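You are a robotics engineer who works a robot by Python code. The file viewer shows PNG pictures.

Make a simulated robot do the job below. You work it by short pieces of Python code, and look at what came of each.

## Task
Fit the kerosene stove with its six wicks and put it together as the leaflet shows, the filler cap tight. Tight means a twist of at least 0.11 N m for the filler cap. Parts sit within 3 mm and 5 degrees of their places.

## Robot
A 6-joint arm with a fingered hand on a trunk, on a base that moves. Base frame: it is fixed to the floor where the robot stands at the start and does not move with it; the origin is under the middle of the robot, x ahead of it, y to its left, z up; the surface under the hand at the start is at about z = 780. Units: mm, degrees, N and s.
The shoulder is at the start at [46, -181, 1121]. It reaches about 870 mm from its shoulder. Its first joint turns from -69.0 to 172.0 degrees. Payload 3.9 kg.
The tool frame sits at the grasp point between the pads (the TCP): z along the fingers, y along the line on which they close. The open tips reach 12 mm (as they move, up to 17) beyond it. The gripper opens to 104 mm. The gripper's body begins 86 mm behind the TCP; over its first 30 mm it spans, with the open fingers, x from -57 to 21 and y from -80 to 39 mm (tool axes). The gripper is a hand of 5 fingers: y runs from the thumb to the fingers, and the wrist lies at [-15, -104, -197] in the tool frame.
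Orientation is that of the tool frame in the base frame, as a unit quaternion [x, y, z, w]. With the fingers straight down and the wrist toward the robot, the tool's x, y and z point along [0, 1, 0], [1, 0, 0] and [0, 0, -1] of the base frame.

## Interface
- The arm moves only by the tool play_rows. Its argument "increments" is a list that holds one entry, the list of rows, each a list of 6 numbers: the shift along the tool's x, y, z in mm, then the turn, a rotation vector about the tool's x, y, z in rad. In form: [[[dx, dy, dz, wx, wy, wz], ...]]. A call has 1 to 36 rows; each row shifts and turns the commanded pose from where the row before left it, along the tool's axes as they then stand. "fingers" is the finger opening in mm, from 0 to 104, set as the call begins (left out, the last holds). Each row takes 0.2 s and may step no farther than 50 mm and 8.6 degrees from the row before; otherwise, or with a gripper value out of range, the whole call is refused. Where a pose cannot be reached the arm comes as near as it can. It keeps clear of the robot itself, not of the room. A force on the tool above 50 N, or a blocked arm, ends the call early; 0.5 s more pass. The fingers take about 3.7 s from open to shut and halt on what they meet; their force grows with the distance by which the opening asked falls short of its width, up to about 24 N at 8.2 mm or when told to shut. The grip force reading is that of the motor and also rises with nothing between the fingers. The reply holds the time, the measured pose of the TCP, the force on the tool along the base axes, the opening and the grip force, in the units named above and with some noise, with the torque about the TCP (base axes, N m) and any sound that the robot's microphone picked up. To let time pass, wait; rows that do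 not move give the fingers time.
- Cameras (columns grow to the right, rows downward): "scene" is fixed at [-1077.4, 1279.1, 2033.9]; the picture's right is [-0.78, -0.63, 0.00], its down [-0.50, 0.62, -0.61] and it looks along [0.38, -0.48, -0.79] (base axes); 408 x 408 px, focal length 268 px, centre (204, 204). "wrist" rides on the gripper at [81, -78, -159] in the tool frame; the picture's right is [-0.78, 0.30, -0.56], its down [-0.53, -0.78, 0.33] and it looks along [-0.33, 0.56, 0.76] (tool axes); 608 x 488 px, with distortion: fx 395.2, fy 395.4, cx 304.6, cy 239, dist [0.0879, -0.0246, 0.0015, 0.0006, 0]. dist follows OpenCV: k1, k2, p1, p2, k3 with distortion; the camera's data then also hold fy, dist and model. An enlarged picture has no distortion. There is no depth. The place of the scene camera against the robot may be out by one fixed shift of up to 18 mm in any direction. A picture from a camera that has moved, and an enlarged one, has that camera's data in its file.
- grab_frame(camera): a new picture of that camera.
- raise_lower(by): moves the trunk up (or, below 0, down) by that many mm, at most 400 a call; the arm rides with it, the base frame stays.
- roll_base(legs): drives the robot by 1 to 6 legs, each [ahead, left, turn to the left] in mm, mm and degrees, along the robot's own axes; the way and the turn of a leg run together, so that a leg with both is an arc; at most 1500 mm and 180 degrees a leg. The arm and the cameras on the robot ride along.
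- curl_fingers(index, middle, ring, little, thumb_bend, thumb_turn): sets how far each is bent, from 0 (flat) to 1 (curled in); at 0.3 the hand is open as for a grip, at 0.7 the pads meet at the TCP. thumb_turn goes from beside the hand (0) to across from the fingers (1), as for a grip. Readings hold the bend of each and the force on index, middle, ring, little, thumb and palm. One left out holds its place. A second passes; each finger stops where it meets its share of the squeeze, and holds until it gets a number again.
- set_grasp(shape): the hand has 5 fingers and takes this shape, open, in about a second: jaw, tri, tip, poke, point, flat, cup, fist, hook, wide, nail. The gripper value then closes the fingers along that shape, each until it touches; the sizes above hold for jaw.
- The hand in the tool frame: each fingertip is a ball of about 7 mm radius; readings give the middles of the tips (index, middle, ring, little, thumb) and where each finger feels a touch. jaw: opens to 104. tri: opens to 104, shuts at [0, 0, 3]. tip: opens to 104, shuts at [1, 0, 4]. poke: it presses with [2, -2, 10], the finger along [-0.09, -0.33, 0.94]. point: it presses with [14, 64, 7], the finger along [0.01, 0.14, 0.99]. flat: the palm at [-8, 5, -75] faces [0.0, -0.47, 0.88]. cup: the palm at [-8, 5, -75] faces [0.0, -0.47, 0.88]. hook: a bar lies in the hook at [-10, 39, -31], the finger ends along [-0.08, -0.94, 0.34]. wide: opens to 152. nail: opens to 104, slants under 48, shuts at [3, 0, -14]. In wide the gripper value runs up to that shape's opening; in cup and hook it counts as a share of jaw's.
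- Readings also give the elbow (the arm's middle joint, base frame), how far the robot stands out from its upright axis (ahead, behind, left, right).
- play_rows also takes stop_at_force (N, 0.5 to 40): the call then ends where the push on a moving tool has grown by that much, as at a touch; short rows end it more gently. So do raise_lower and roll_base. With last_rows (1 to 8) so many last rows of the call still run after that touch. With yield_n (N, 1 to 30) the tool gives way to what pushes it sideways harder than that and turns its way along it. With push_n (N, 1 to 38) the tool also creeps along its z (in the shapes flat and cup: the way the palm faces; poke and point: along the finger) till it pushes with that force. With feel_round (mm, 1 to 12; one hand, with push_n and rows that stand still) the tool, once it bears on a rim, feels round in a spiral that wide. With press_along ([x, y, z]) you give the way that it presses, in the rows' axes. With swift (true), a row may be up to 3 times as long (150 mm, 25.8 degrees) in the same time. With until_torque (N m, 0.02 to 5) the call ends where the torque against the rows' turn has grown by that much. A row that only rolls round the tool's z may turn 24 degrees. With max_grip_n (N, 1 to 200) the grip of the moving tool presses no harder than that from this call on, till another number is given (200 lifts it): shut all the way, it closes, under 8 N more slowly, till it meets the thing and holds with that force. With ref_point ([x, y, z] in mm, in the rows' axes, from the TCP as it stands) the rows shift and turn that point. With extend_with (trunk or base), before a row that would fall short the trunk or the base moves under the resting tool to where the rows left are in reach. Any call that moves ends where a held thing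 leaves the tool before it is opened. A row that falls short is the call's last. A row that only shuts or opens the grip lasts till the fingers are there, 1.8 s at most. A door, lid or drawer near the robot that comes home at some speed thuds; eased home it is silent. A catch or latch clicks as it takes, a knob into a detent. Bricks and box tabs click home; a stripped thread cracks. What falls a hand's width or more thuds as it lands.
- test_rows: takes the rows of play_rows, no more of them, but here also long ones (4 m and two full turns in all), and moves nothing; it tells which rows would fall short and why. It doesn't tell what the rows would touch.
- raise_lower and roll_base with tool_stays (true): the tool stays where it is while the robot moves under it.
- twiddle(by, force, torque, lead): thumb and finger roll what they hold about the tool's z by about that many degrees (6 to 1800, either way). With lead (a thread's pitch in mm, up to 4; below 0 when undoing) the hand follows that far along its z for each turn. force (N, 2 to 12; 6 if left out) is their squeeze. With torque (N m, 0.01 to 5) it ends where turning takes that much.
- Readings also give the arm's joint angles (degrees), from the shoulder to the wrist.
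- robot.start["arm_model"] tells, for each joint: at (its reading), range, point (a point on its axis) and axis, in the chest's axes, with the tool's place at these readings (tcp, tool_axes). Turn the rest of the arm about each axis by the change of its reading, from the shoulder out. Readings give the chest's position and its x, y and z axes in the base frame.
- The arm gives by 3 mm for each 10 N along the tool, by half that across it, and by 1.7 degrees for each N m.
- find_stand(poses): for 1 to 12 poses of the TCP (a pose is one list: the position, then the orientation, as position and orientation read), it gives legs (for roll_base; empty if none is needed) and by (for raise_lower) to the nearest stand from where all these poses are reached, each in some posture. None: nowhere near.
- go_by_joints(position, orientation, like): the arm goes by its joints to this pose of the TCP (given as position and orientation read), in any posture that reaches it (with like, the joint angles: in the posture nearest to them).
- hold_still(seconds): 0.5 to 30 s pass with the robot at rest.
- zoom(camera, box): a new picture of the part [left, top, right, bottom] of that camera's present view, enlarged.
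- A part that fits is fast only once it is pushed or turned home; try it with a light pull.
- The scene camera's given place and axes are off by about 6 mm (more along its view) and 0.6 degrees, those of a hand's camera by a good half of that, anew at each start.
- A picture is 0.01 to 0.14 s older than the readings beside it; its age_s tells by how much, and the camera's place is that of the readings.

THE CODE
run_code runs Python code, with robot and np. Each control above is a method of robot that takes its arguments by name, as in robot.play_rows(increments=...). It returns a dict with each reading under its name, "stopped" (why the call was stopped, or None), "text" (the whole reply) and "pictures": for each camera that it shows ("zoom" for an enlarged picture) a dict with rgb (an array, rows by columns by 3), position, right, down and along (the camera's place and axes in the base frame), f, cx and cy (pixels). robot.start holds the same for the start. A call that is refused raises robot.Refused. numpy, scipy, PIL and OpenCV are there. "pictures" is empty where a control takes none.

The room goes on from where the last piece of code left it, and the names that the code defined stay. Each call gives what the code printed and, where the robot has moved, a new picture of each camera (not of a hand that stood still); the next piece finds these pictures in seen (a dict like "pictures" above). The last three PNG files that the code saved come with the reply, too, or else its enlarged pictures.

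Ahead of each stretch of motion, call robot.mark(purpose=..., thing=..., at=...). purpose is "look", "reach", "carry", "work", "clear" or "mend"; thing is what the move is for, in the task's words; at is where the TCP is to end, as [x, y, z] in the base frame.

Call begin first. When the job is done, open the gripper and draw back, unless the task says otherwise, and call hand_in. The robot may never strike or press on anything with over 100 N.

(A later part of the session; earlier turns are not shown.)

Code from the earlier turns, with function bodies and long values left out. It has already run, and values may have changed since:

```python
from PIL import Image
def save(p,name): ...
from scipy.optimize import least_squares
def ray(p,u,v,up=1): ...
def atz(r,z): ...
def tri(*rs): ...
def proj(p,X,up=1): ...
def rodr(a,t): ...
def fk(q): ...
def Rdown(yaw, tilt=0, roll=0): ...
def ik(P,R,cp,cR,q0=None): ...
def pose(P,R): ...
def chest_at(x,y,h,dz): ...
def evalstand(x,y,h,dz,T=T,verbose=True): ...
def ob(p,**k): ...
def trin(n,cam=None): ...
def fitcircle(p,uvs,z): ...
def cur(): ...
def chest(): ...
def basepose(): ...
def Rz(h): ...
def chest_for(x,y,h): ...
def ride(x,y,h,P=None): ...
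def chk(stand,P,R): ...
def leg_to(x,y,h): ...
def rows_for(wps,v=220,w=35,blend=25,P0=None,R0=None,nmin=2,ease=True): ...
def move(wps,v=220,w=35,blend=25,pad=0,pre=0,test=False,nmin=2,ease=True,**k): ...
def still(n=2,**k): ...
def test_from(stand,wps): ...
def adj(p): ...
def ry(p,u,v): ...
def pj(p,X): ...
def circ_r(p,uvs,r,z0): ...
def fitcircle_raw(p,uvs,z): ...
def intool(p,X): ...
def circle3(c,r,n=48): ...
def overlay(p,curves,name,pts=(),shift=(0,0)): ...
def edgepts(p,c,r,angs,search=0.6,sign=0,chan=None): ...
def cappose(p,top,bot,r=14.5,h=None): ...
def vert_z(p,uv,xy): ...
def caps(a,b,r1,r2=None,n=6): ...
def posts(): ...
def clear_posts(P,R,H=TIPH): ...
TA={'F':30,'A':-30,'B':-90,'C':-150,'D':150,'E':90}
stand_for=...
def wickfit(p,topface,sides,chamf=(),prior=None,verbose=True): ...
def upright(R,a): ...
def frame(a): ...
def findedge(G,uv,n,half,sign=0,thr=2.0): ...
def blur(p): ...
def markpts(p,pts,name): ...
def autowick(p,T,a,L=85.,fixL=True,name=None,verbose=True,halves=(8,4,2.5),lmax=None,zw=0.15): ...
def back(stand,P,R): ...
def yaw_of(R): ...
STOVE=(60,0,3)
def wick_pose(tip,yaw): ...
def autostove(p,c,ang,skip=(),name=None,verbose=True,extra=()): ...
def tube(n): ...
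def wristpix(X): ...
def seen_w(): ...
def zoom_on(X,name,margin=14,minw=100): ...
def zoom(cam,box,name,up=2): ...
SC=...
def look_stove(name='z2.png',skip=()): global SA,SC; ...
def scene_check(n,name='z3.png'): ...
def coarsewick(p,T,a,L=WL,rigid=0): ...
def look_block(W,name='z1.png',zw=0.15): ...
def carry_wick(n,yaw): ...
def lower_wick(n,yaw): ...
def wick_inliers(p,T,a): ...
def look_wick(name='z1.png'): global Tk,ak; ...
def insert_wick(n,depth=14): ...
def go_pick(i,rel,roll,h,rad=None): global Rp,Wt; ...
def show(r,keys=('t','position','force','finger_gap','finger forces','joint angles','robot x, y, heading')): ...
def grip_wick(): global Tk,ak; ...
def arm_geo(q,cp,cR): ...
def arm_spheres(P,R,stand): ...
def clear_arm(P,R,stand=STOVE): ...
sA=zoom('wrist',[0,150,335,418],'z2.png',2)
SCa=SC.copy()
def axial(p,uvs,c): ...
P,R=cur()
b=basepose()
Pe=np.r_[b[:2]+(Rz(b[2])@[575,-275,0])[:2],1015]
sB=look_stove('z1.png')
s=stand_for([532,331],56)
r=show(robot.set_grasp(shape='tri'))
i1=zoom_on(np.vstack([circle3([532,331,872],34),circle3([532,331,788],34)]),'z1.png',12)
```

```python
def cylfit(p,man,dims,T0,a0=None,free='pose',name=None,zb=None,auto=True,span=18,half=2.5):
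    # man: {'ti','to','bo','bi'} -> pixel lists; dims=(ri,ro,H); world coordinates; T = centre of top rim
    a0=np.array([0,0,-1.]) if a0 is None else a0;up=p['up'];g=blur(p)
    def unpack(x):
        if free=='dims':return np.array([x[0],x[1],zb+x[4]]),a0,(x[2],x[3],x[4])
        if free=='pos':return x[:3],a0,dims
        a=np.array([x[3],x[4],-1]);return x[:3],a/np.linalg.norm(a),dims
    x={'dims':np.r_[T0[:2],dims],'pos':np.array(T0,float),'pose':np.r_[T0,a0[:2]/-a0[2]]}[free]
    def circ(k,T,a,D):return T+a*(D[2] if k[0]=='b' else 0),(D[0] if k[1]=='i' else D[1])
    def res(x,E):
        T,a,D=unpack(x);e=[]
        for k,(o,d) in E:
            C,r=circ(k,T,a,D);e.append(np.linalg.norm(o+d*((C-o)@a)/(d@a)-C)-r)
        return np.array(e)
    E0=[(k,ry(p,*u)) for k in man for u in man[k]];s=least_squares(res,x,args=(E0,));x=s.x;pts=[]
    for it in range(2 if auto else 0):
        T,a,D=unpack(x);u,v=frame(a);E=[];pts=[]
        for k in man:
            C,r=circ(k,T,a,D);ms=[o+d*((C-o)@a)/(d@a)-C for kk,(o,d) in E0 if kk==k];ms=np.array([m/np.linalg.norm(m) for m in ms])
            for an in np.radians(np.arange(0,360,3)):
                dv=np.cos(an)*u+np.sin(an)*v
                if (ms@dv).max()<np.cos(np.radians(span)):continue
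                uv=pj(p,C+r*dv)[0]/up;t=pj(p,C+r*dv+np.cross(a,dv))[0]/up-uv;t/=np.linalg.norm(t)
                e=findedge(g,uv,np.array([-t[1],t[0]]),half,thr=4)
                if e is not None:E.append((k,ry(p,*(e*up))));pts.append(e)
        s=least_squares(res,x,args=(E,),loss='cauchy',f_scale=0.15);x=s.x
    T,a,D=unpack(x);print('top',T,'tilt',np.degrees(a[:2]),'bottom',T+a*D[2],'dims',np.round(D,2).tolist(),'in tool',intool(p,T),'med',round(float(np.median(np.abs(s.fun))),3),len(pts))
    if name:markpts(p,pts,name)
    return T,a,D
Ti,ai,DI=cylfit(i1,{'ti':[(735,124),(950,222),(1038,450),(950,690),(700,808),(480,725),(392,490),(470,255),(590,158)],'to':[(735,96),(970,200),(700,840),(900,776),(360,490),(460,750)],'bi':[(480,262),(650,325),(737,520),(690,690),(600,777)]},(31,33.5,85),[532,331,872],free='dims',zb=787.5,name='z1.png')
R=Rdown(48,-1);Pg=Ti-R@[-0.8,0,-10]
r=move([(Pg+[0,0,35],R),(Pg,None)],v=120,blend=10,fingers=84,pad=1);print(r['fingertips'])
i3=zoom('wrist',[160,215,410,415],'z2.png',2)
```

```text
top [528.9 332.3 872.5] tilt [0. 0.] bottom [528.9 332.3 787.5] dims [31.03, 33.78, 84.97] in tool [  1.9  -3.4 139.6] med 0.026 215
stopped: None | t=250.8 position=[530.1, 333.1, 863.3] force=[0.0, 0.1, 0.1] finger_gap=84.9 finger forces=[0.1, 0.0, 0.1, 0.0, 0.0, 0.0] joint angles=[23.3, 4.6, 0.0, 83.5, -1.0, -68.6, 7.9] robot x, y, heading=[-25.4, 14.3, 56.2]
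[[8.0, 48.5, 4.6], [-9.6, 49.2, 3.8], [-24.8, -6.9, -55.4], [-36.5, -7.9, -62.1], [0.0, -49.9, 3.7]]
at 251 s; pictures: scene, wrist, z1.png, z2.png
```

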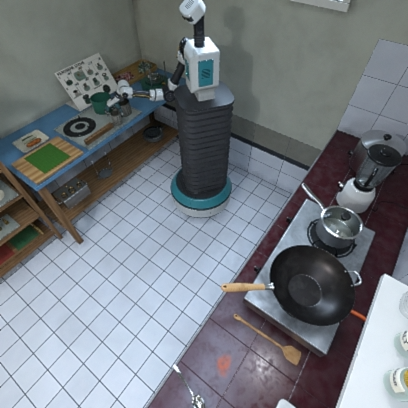

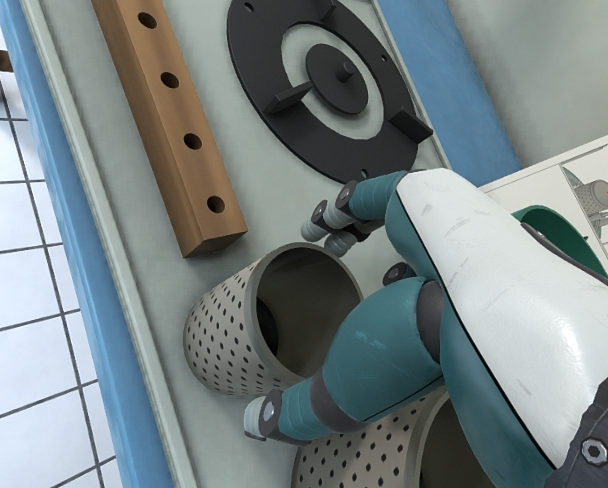

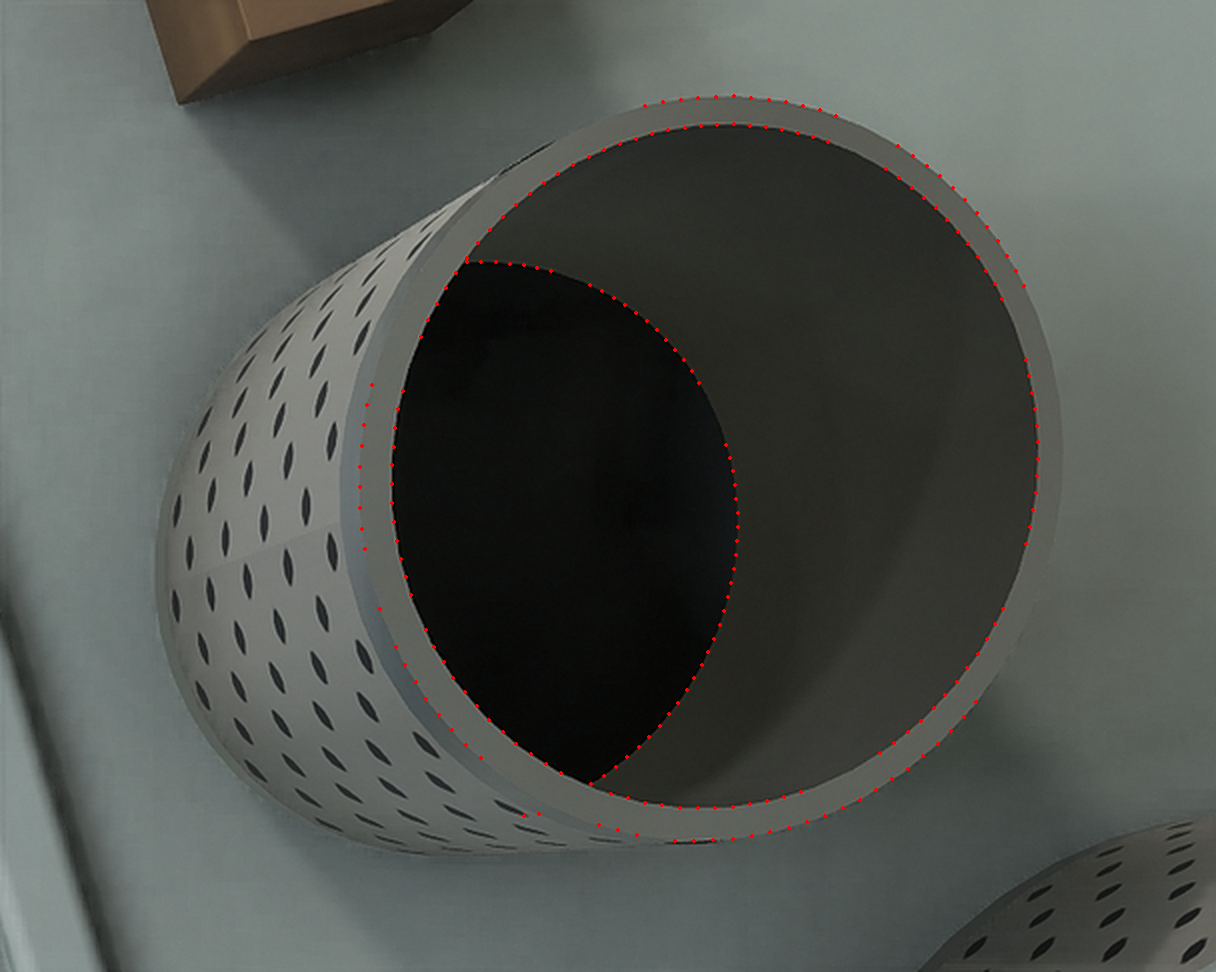

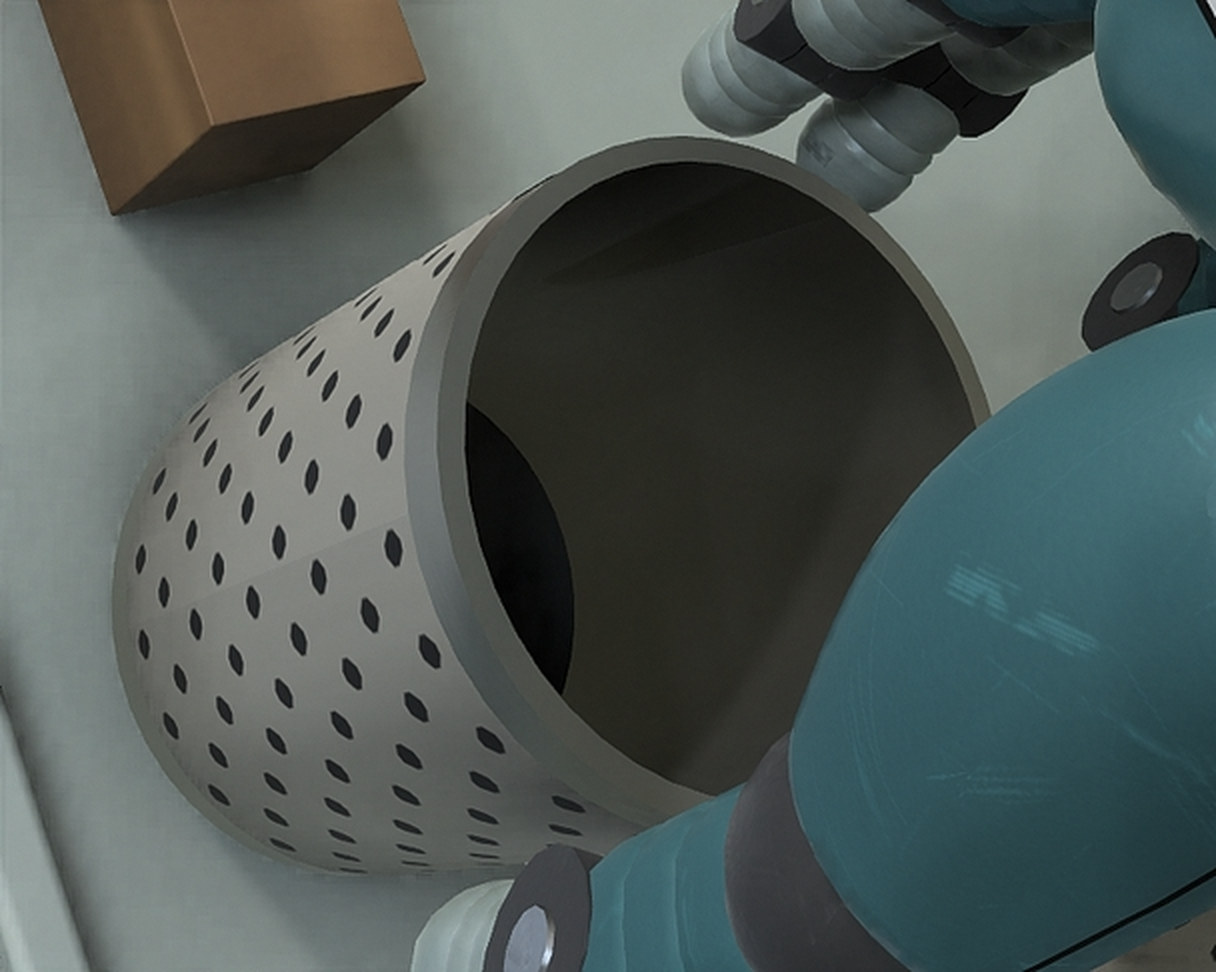

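```python
manI={'ti':[(690,162),(800,193),(900,290),(960,385),(580,195),(495,295),(465,440),(500,590),(570,705),(660,775)],'bi':[(480,412),(540,490),(574,610)]}
Ti,ai,_=cylfit(i3,manI,DI,Ti)
P,R=cur();d=Ti-R@[-0.6,-0.3,-10]-P;d[2]=0
r=move([(P+d,None)],pad=4,fingers=0,max_grip_n=12);print(r['fingertips'])
P,R=cur();TiT=R.T@(Ti-P)
if 58<r['finger_gap']<72:
    robot.mark(purpose='carry',thing='inner sleeve',at=[691,-231,927])
    Rh=Rdown(0,-1);Ph=SC+[0,0,143+85]-Rh@TiT
    wps=[(P+[0,0,70],None),back(STOVE,Ph,Rh)]
    t=move(wps,test=True)
    if 'every row' in t['text']:
        r=move(wps,v=130,pad=2)
        i4=zoom('wrist',[160,215,410,415],'z1.png',2)
```

```text
top [530.3 332.5 872.8] tilt [0.3 0.1] bottom [530.8 332.8 787.8] dims [31.03, 33.78, 84.97] in tool [-0.6 -0.1 -9.5] med 0.026 110
stopped: None | t=253.6 position=[529.8, 333.5, 863.0] force=[-0.2, 0.6, -0.8] finger_gap=60.8 finger forces=[5.6, 5.8, 0.0, 0.1, 11.3, 0.0] joint angles=[23.4, 4.6, 0.0, 83.4, -1.1, -68.6, 7.9] robot x, y, heading=[-25.4, 14.3, 56.2]
   extra: {'mean force': [-0.18, -0.07, -0.08], 'touch': [[8.3, 31.5, 4.0], [-7.1, 32.5, 4.0], None, None, [1.0, -34.4, 2.6]]}
[[9.1, 35.5, 4.1], [-7.7, 36.0, 4.1], [-25.1, -5.6, -64.9], [-37.3, -6.5, -69.9], [0.7, -40.0, 2.9]]
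7 every row is in reach
fingertips at the last pose, as now bent (base frame): [[550.0, 416.0, 1076.0], [564.0, 406.0, 1075.0], [553.0, 361.0, 1144.0], [562.0, 353.0, 1148.0], [513.0, 349.0, 1075.0]]
stopped: None | t=256.5 position=[536.2, 382.6, 1078.4] force=[0.0, 0.1, -1.3] finger_gap=61.2 finger forces=[5.6, 5.7, 0.0, 0.1, 11.4, 0.0] joint angles=[46.7, 3.6, 0.0, 88.3, 2.0, -96.3, 1.8] robot x, y, heading=[-25.4, 14.3, 56.2]
   extra: {'mean force': [0.15, -0.11, -0.35], 'touch': [[7.9, 31.1, 4.0], [-8.0, 31.4, 3.8], None, None, [1.5, -35.1, 3.0]]}
at 257 s; pictures: scene, wrist, z1.png
```

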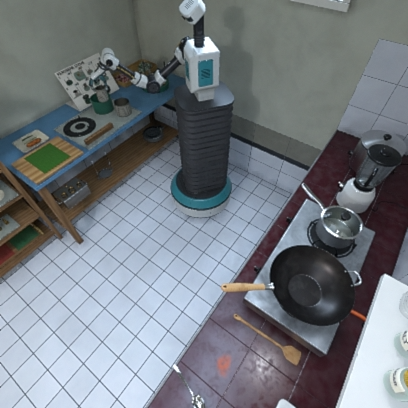

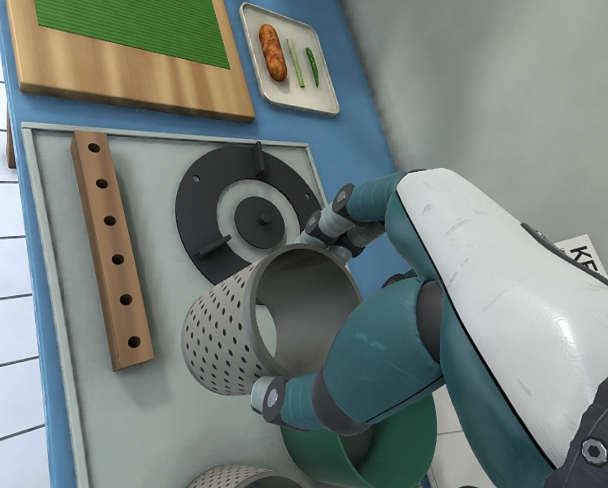

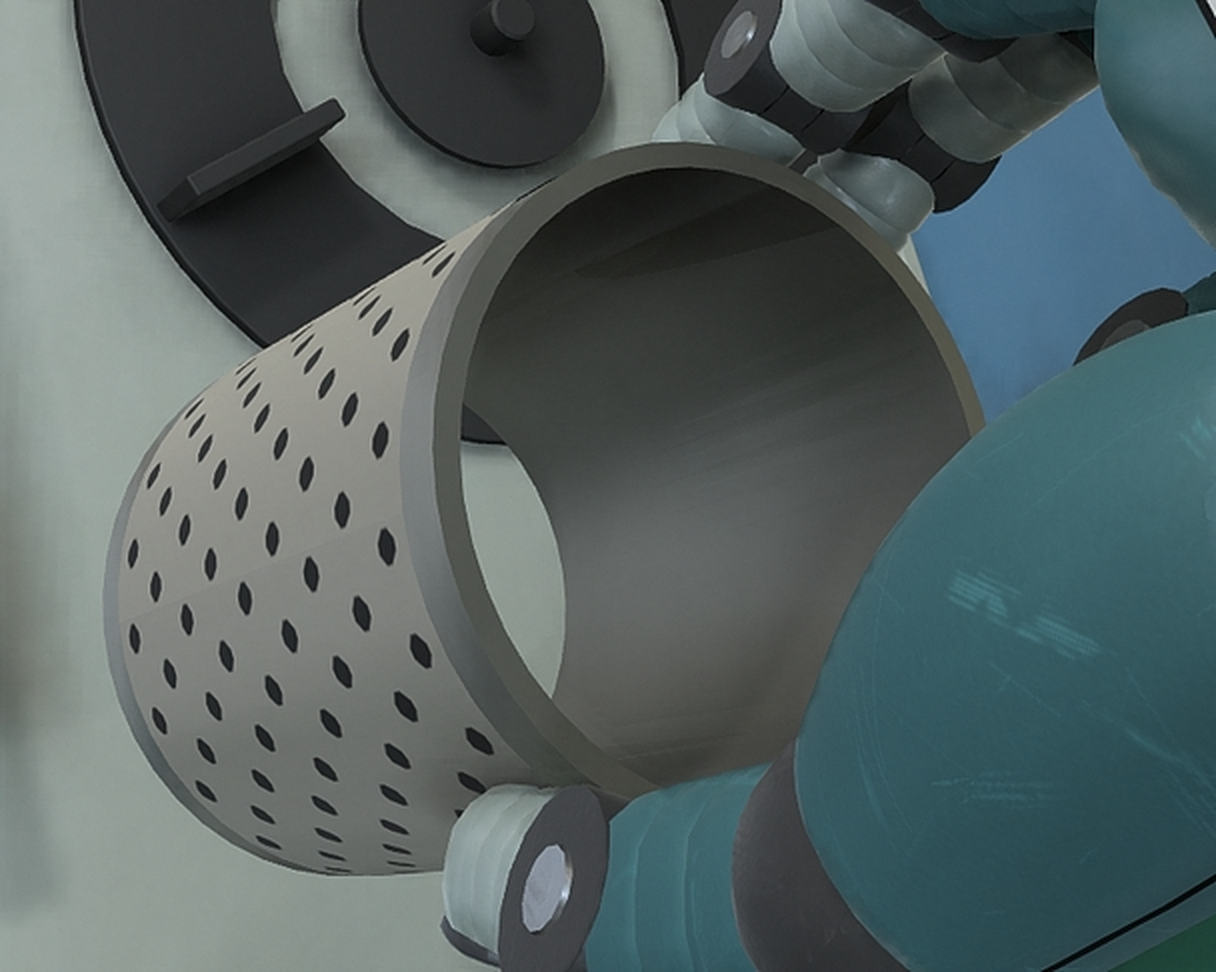

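```python
manI={'ti':[(690,168),(800,200),(895,295),(955,390),(578,200),(492,298),(460,440),(495,592),(565,712),(640,775)],'bi':[(510,447),(548,520),(566,610),(558,680)],'bo':[(175,420),(120,505),(104,600),(125,715),(190,812),(280,866)]}
Ti,ai,_=cylfit(i4,manI,DI,cur()[0]+cur()[1]@TiT)
r=show(robot.roll_base(legs=[leg_to(*STOVE)]))
P,R=cur();i5=zoom('wrist',[160,215,410,415],'z1.png',2);Ti,ai,_=cylfit(i5,manI,DI,P+R@TiT,name='z1.png',half=4)
p=look_stove(skip='FAB')
```

```text
top [ 536.   381.4 1087.6] tilt [-0.5  1.2] bottom [ 535.3  383.2 1002.6] dims [31.03, 33.78, 84.97] in tool [-0.5 -0.9 -9.2] med 0.026 153
stopped: None | t=259.7 position=[692.6, -237.1, 1079.2] force=[0.3, -0.3, -1.8] finger_gap=61.2 finger forces=[5.4, 6.0, 0.1, 0.0, 11.6, 0.0] joint angles=[46.7, 3.6, 0.0, 88.3, 2.0, -96.2, 1.8] robot x, y, heading=[64.1, -1.8, 2.0]
   extra: {'touch': [[7.8, 31.3, 4.2], [-8.1, 30.8, 4.1], None, None, [1.5, -34.9, 3.4]]}
top [ 691.6 -238.  1088.2] tilt [0.7 1.3] bottom [ 692.7 -236.2 1003.3] dims [31.03, 33.78, 84.97] in tool [-0.9 -0.8 -9.1] med 0.037 152
stove [ 692.9 -230.3  862.5] ang 3.02 r 7.71 med 0.018 {'C': 23, 'D': 25, 'E': 23}
at 260 s; pictures: scene, wrist, z1.png, z2.png
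```

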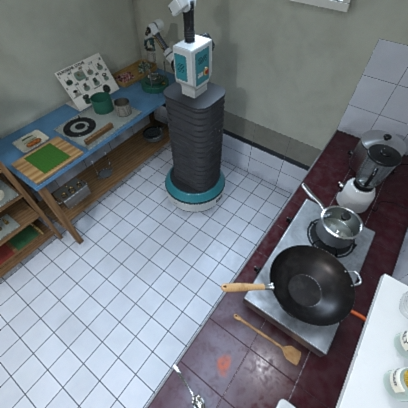

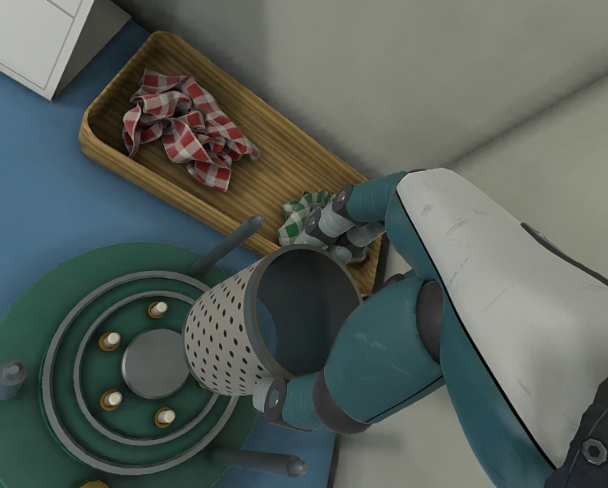

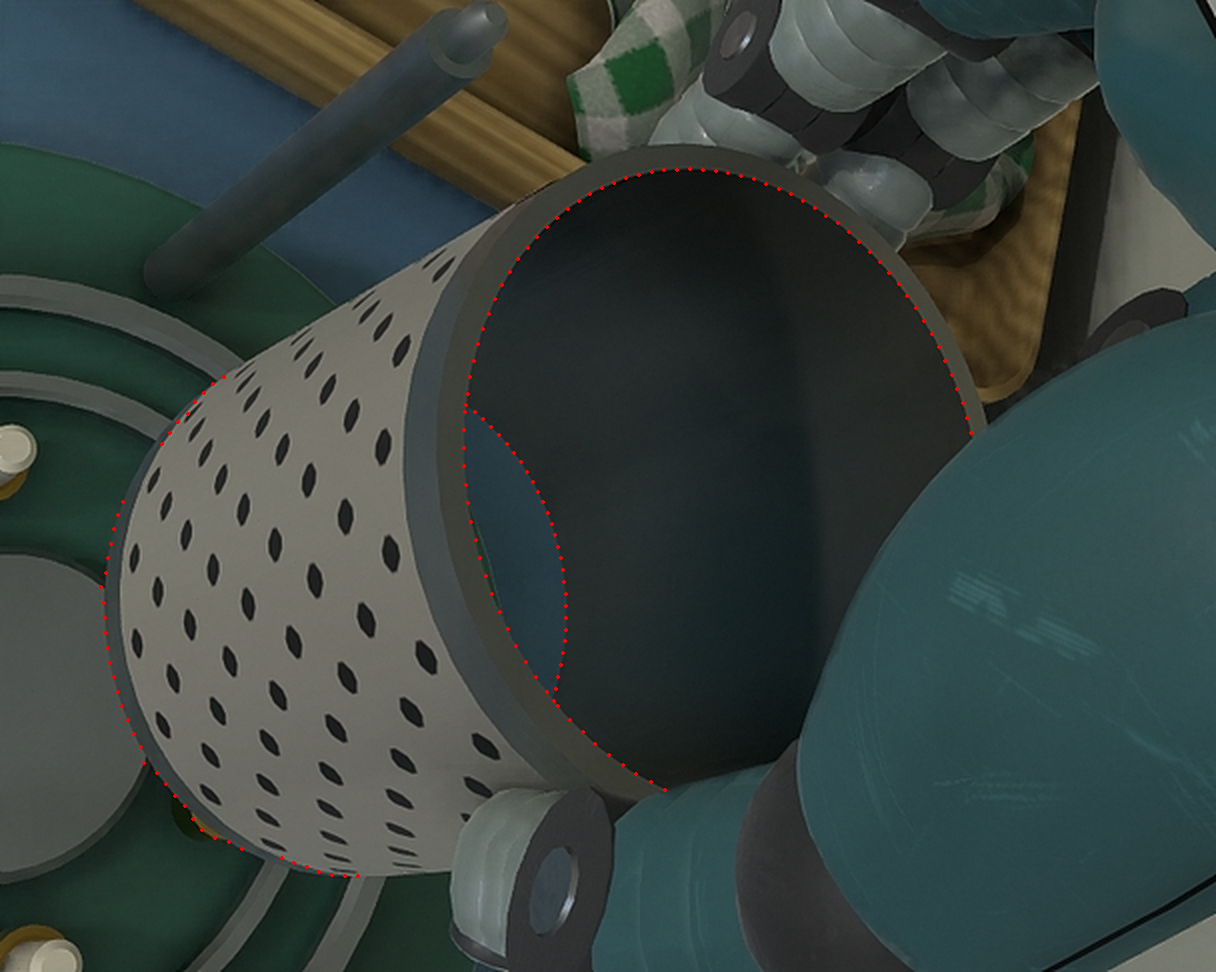

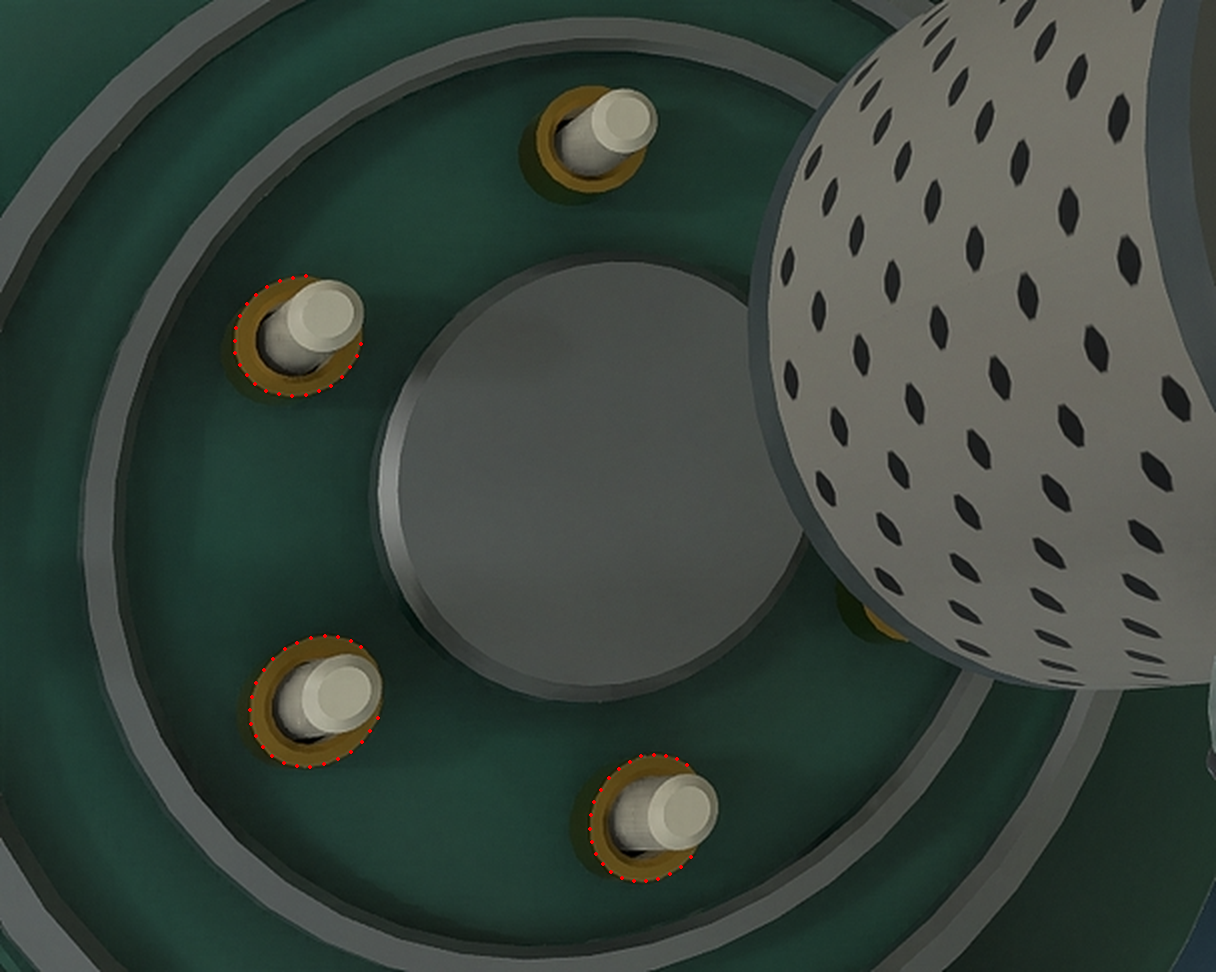

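```python
def place_pose(T,a,H,target):
    P,R=cur();Bt=R.T@(T+a*H-P);Rn=upright(R,R.T@a);return np.array(target)-Rn@Bt,Rn
TiT=R.T@(Ti-P)
r=move([place_pose(Ti,ai,DI[2],SC+[-1,0,7])],v=110,pad=1)
P,R=cur();i6=zoom('wrist',[160,215,410,415],'z1.png',2);Ti,ai,_=cylfit(i6,manI,DI,P+R@TiT,name='z1.png',half=4)
p=look_stove(skip='FAB');print('bottom-centre',Ti+ai*DI[2]-SC)
ps=zoom('scene',[140,58,168,86],'z3.png',2.5);overlay(ps,[circle3(tube(k),7.7) for k in TA]+[circle3(Ti,DI[1]),circle3(Ti+ai*DI[2],DI[1])],'z3.png')
```

```text
stopped: None | t=261.7 position=[692.4, -229.1, 945.9] force=[0.0, -0.4, -1.3] finger_gap=61.2 finger forces=[5.5, 6.0, 0.0, 0.0, 11.5, 0.1] joint angles=[35.5, 1.8, 0.0, 80.7, -0.5, -78.1, 1.7] robot x, y, heading=[64.1, -1.8, 2.0]
   extra: {'touch': [[7.9, 31.1, 3.9], [-8.1, 31.4, 4.5], None, None, [1.0, -35.1, 3.3]]}
top [ 691.5 -229.9  954.9] tilt [0.1 0.3] bottom [ 691.7 -229.5  869.9] dims [31.03, 33.78, 84.97] in tool [-0.9 -0.8 -9. ] med 0.036 148
stove [ 691.1 -230.1  860.6] ang 3.03 r 7.72 med 0.017 {'C': 23, 'D': 23, 'E': 22}
bottom-centre [0.6 0.5 9.4]
at 262 s; pictures: scene, wrist, z1.png, z2.png, z3.png
```

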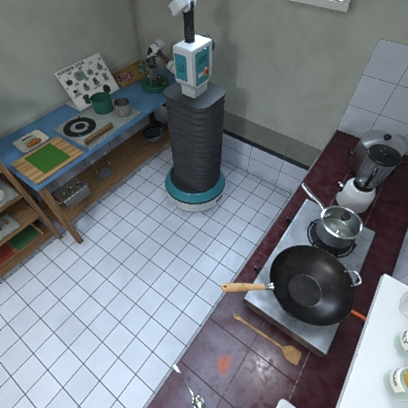

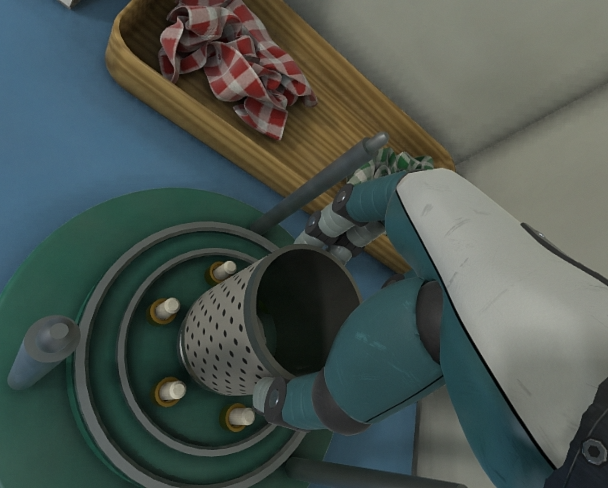

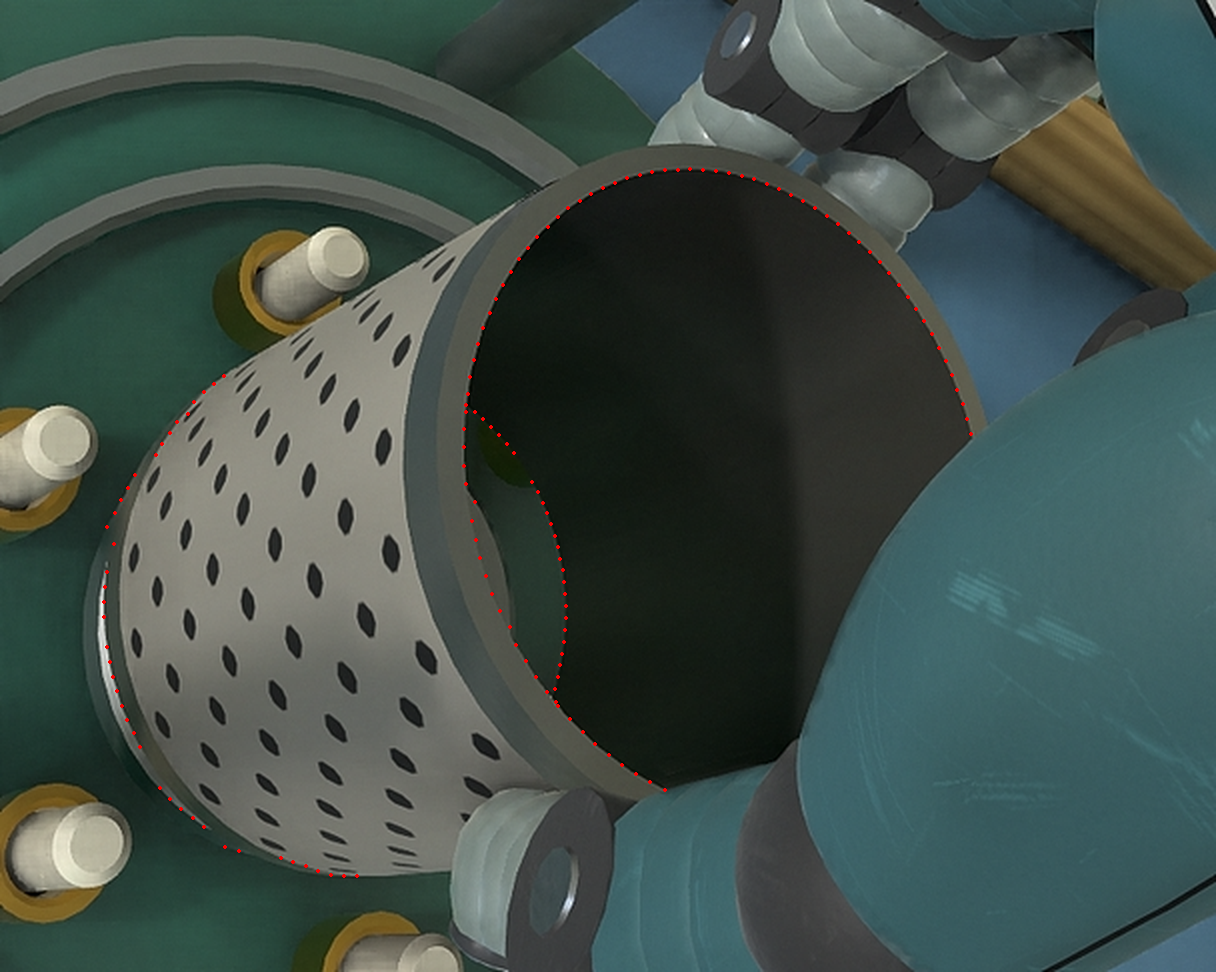

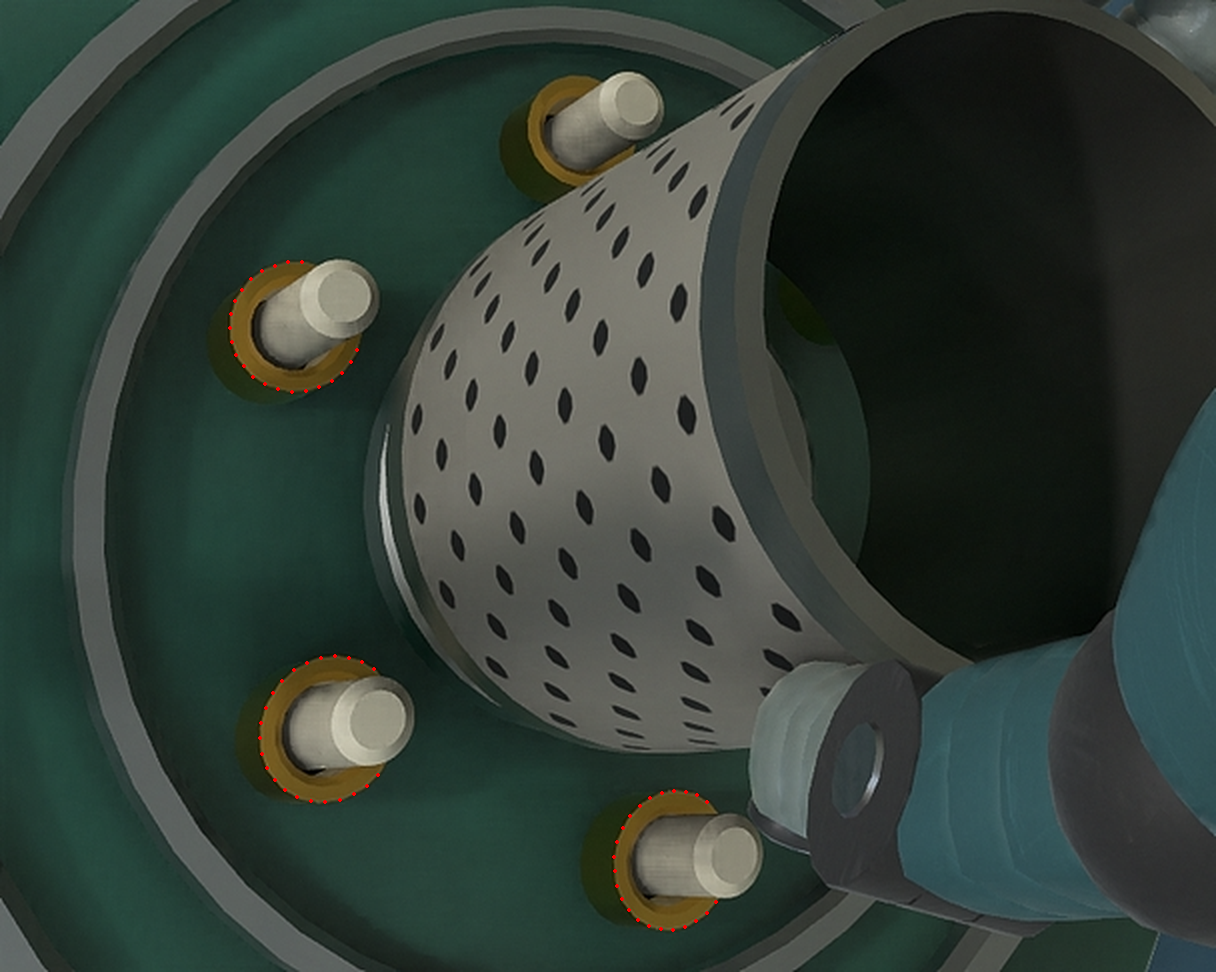

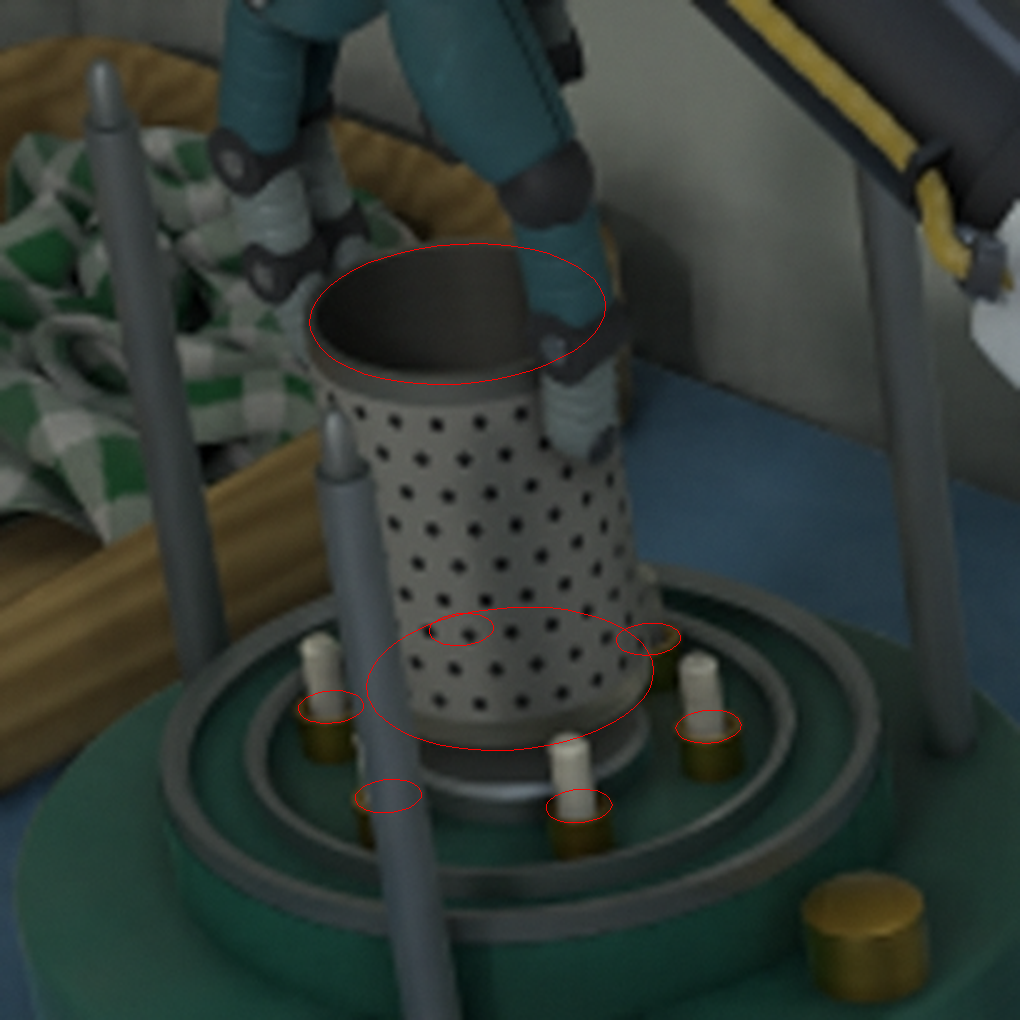

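```python
Pn,Rn=place_pose(Ti,ai,DI[2],SC+[0,0,3])
r=move([(Pn,Rn),(Pn-[0,0,15.5],None)],v=14,blend=1,stop_at_force=3)
P,R=cur();i7=zoom('wrist',[160,215,410,415],'z1.png',2);Ti,ai,_=cylfit(i7,manI,DI,P+R@TiT,name='z1.png',half=5)
p=look_stove(skip='FAB');print('bottom-centre',Ti+ai*DI[2]-SC)
ps=zoom('scene',[140,58,168,86],'z3.png',2.5)
```

```text
stopped: stopped in row 10: the force on the tool changed by as much as was asked; the commanded pose now lies on the row's line, as far along as the tool got | t=264.5 position=[692.0, -229.6, 925.4] force=[-1.1, 0.3, 0.4] finger_gap=60.7 finger forces=[5.4, 6.1, 0.1, 0.1, 11.6, 0.0] joint angles=[34.3, 1.6, 0.0, 78.8, -1.2, -75.0, 1.5] robot x, y, heading=[64.1, -1.8, 2.0]
   extra: {'touch': [[7.6, 30.0, 4.3], [-8.3, 31.0, 4.8], None, None, [1.6, -35.0, 2.8]], 'stopped in row 10': "the force on the tool changed by as much as was asked; the commanded pose now lies on the row's line, as far along as the tool got"}
top [ 691.1 -230.1  934.7] tilt [0.2 0.1] bottom [ 691.3 -230.   849.7] dims [31.03, 33.78, 84.97] in tool [-0.8 -0.9 -9.3] med 0.023 119
stove [ 691.7 -229.9  860.6] ang 3.02 r 7.71 med 0.018 {'C': 19, 'D': 23, 'E': 23}
bottom-centre [ -0.4  -0.1 -10.9]
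at 264 s; pictures: scene, wrist, z1.png, z2.png, z3.png
```

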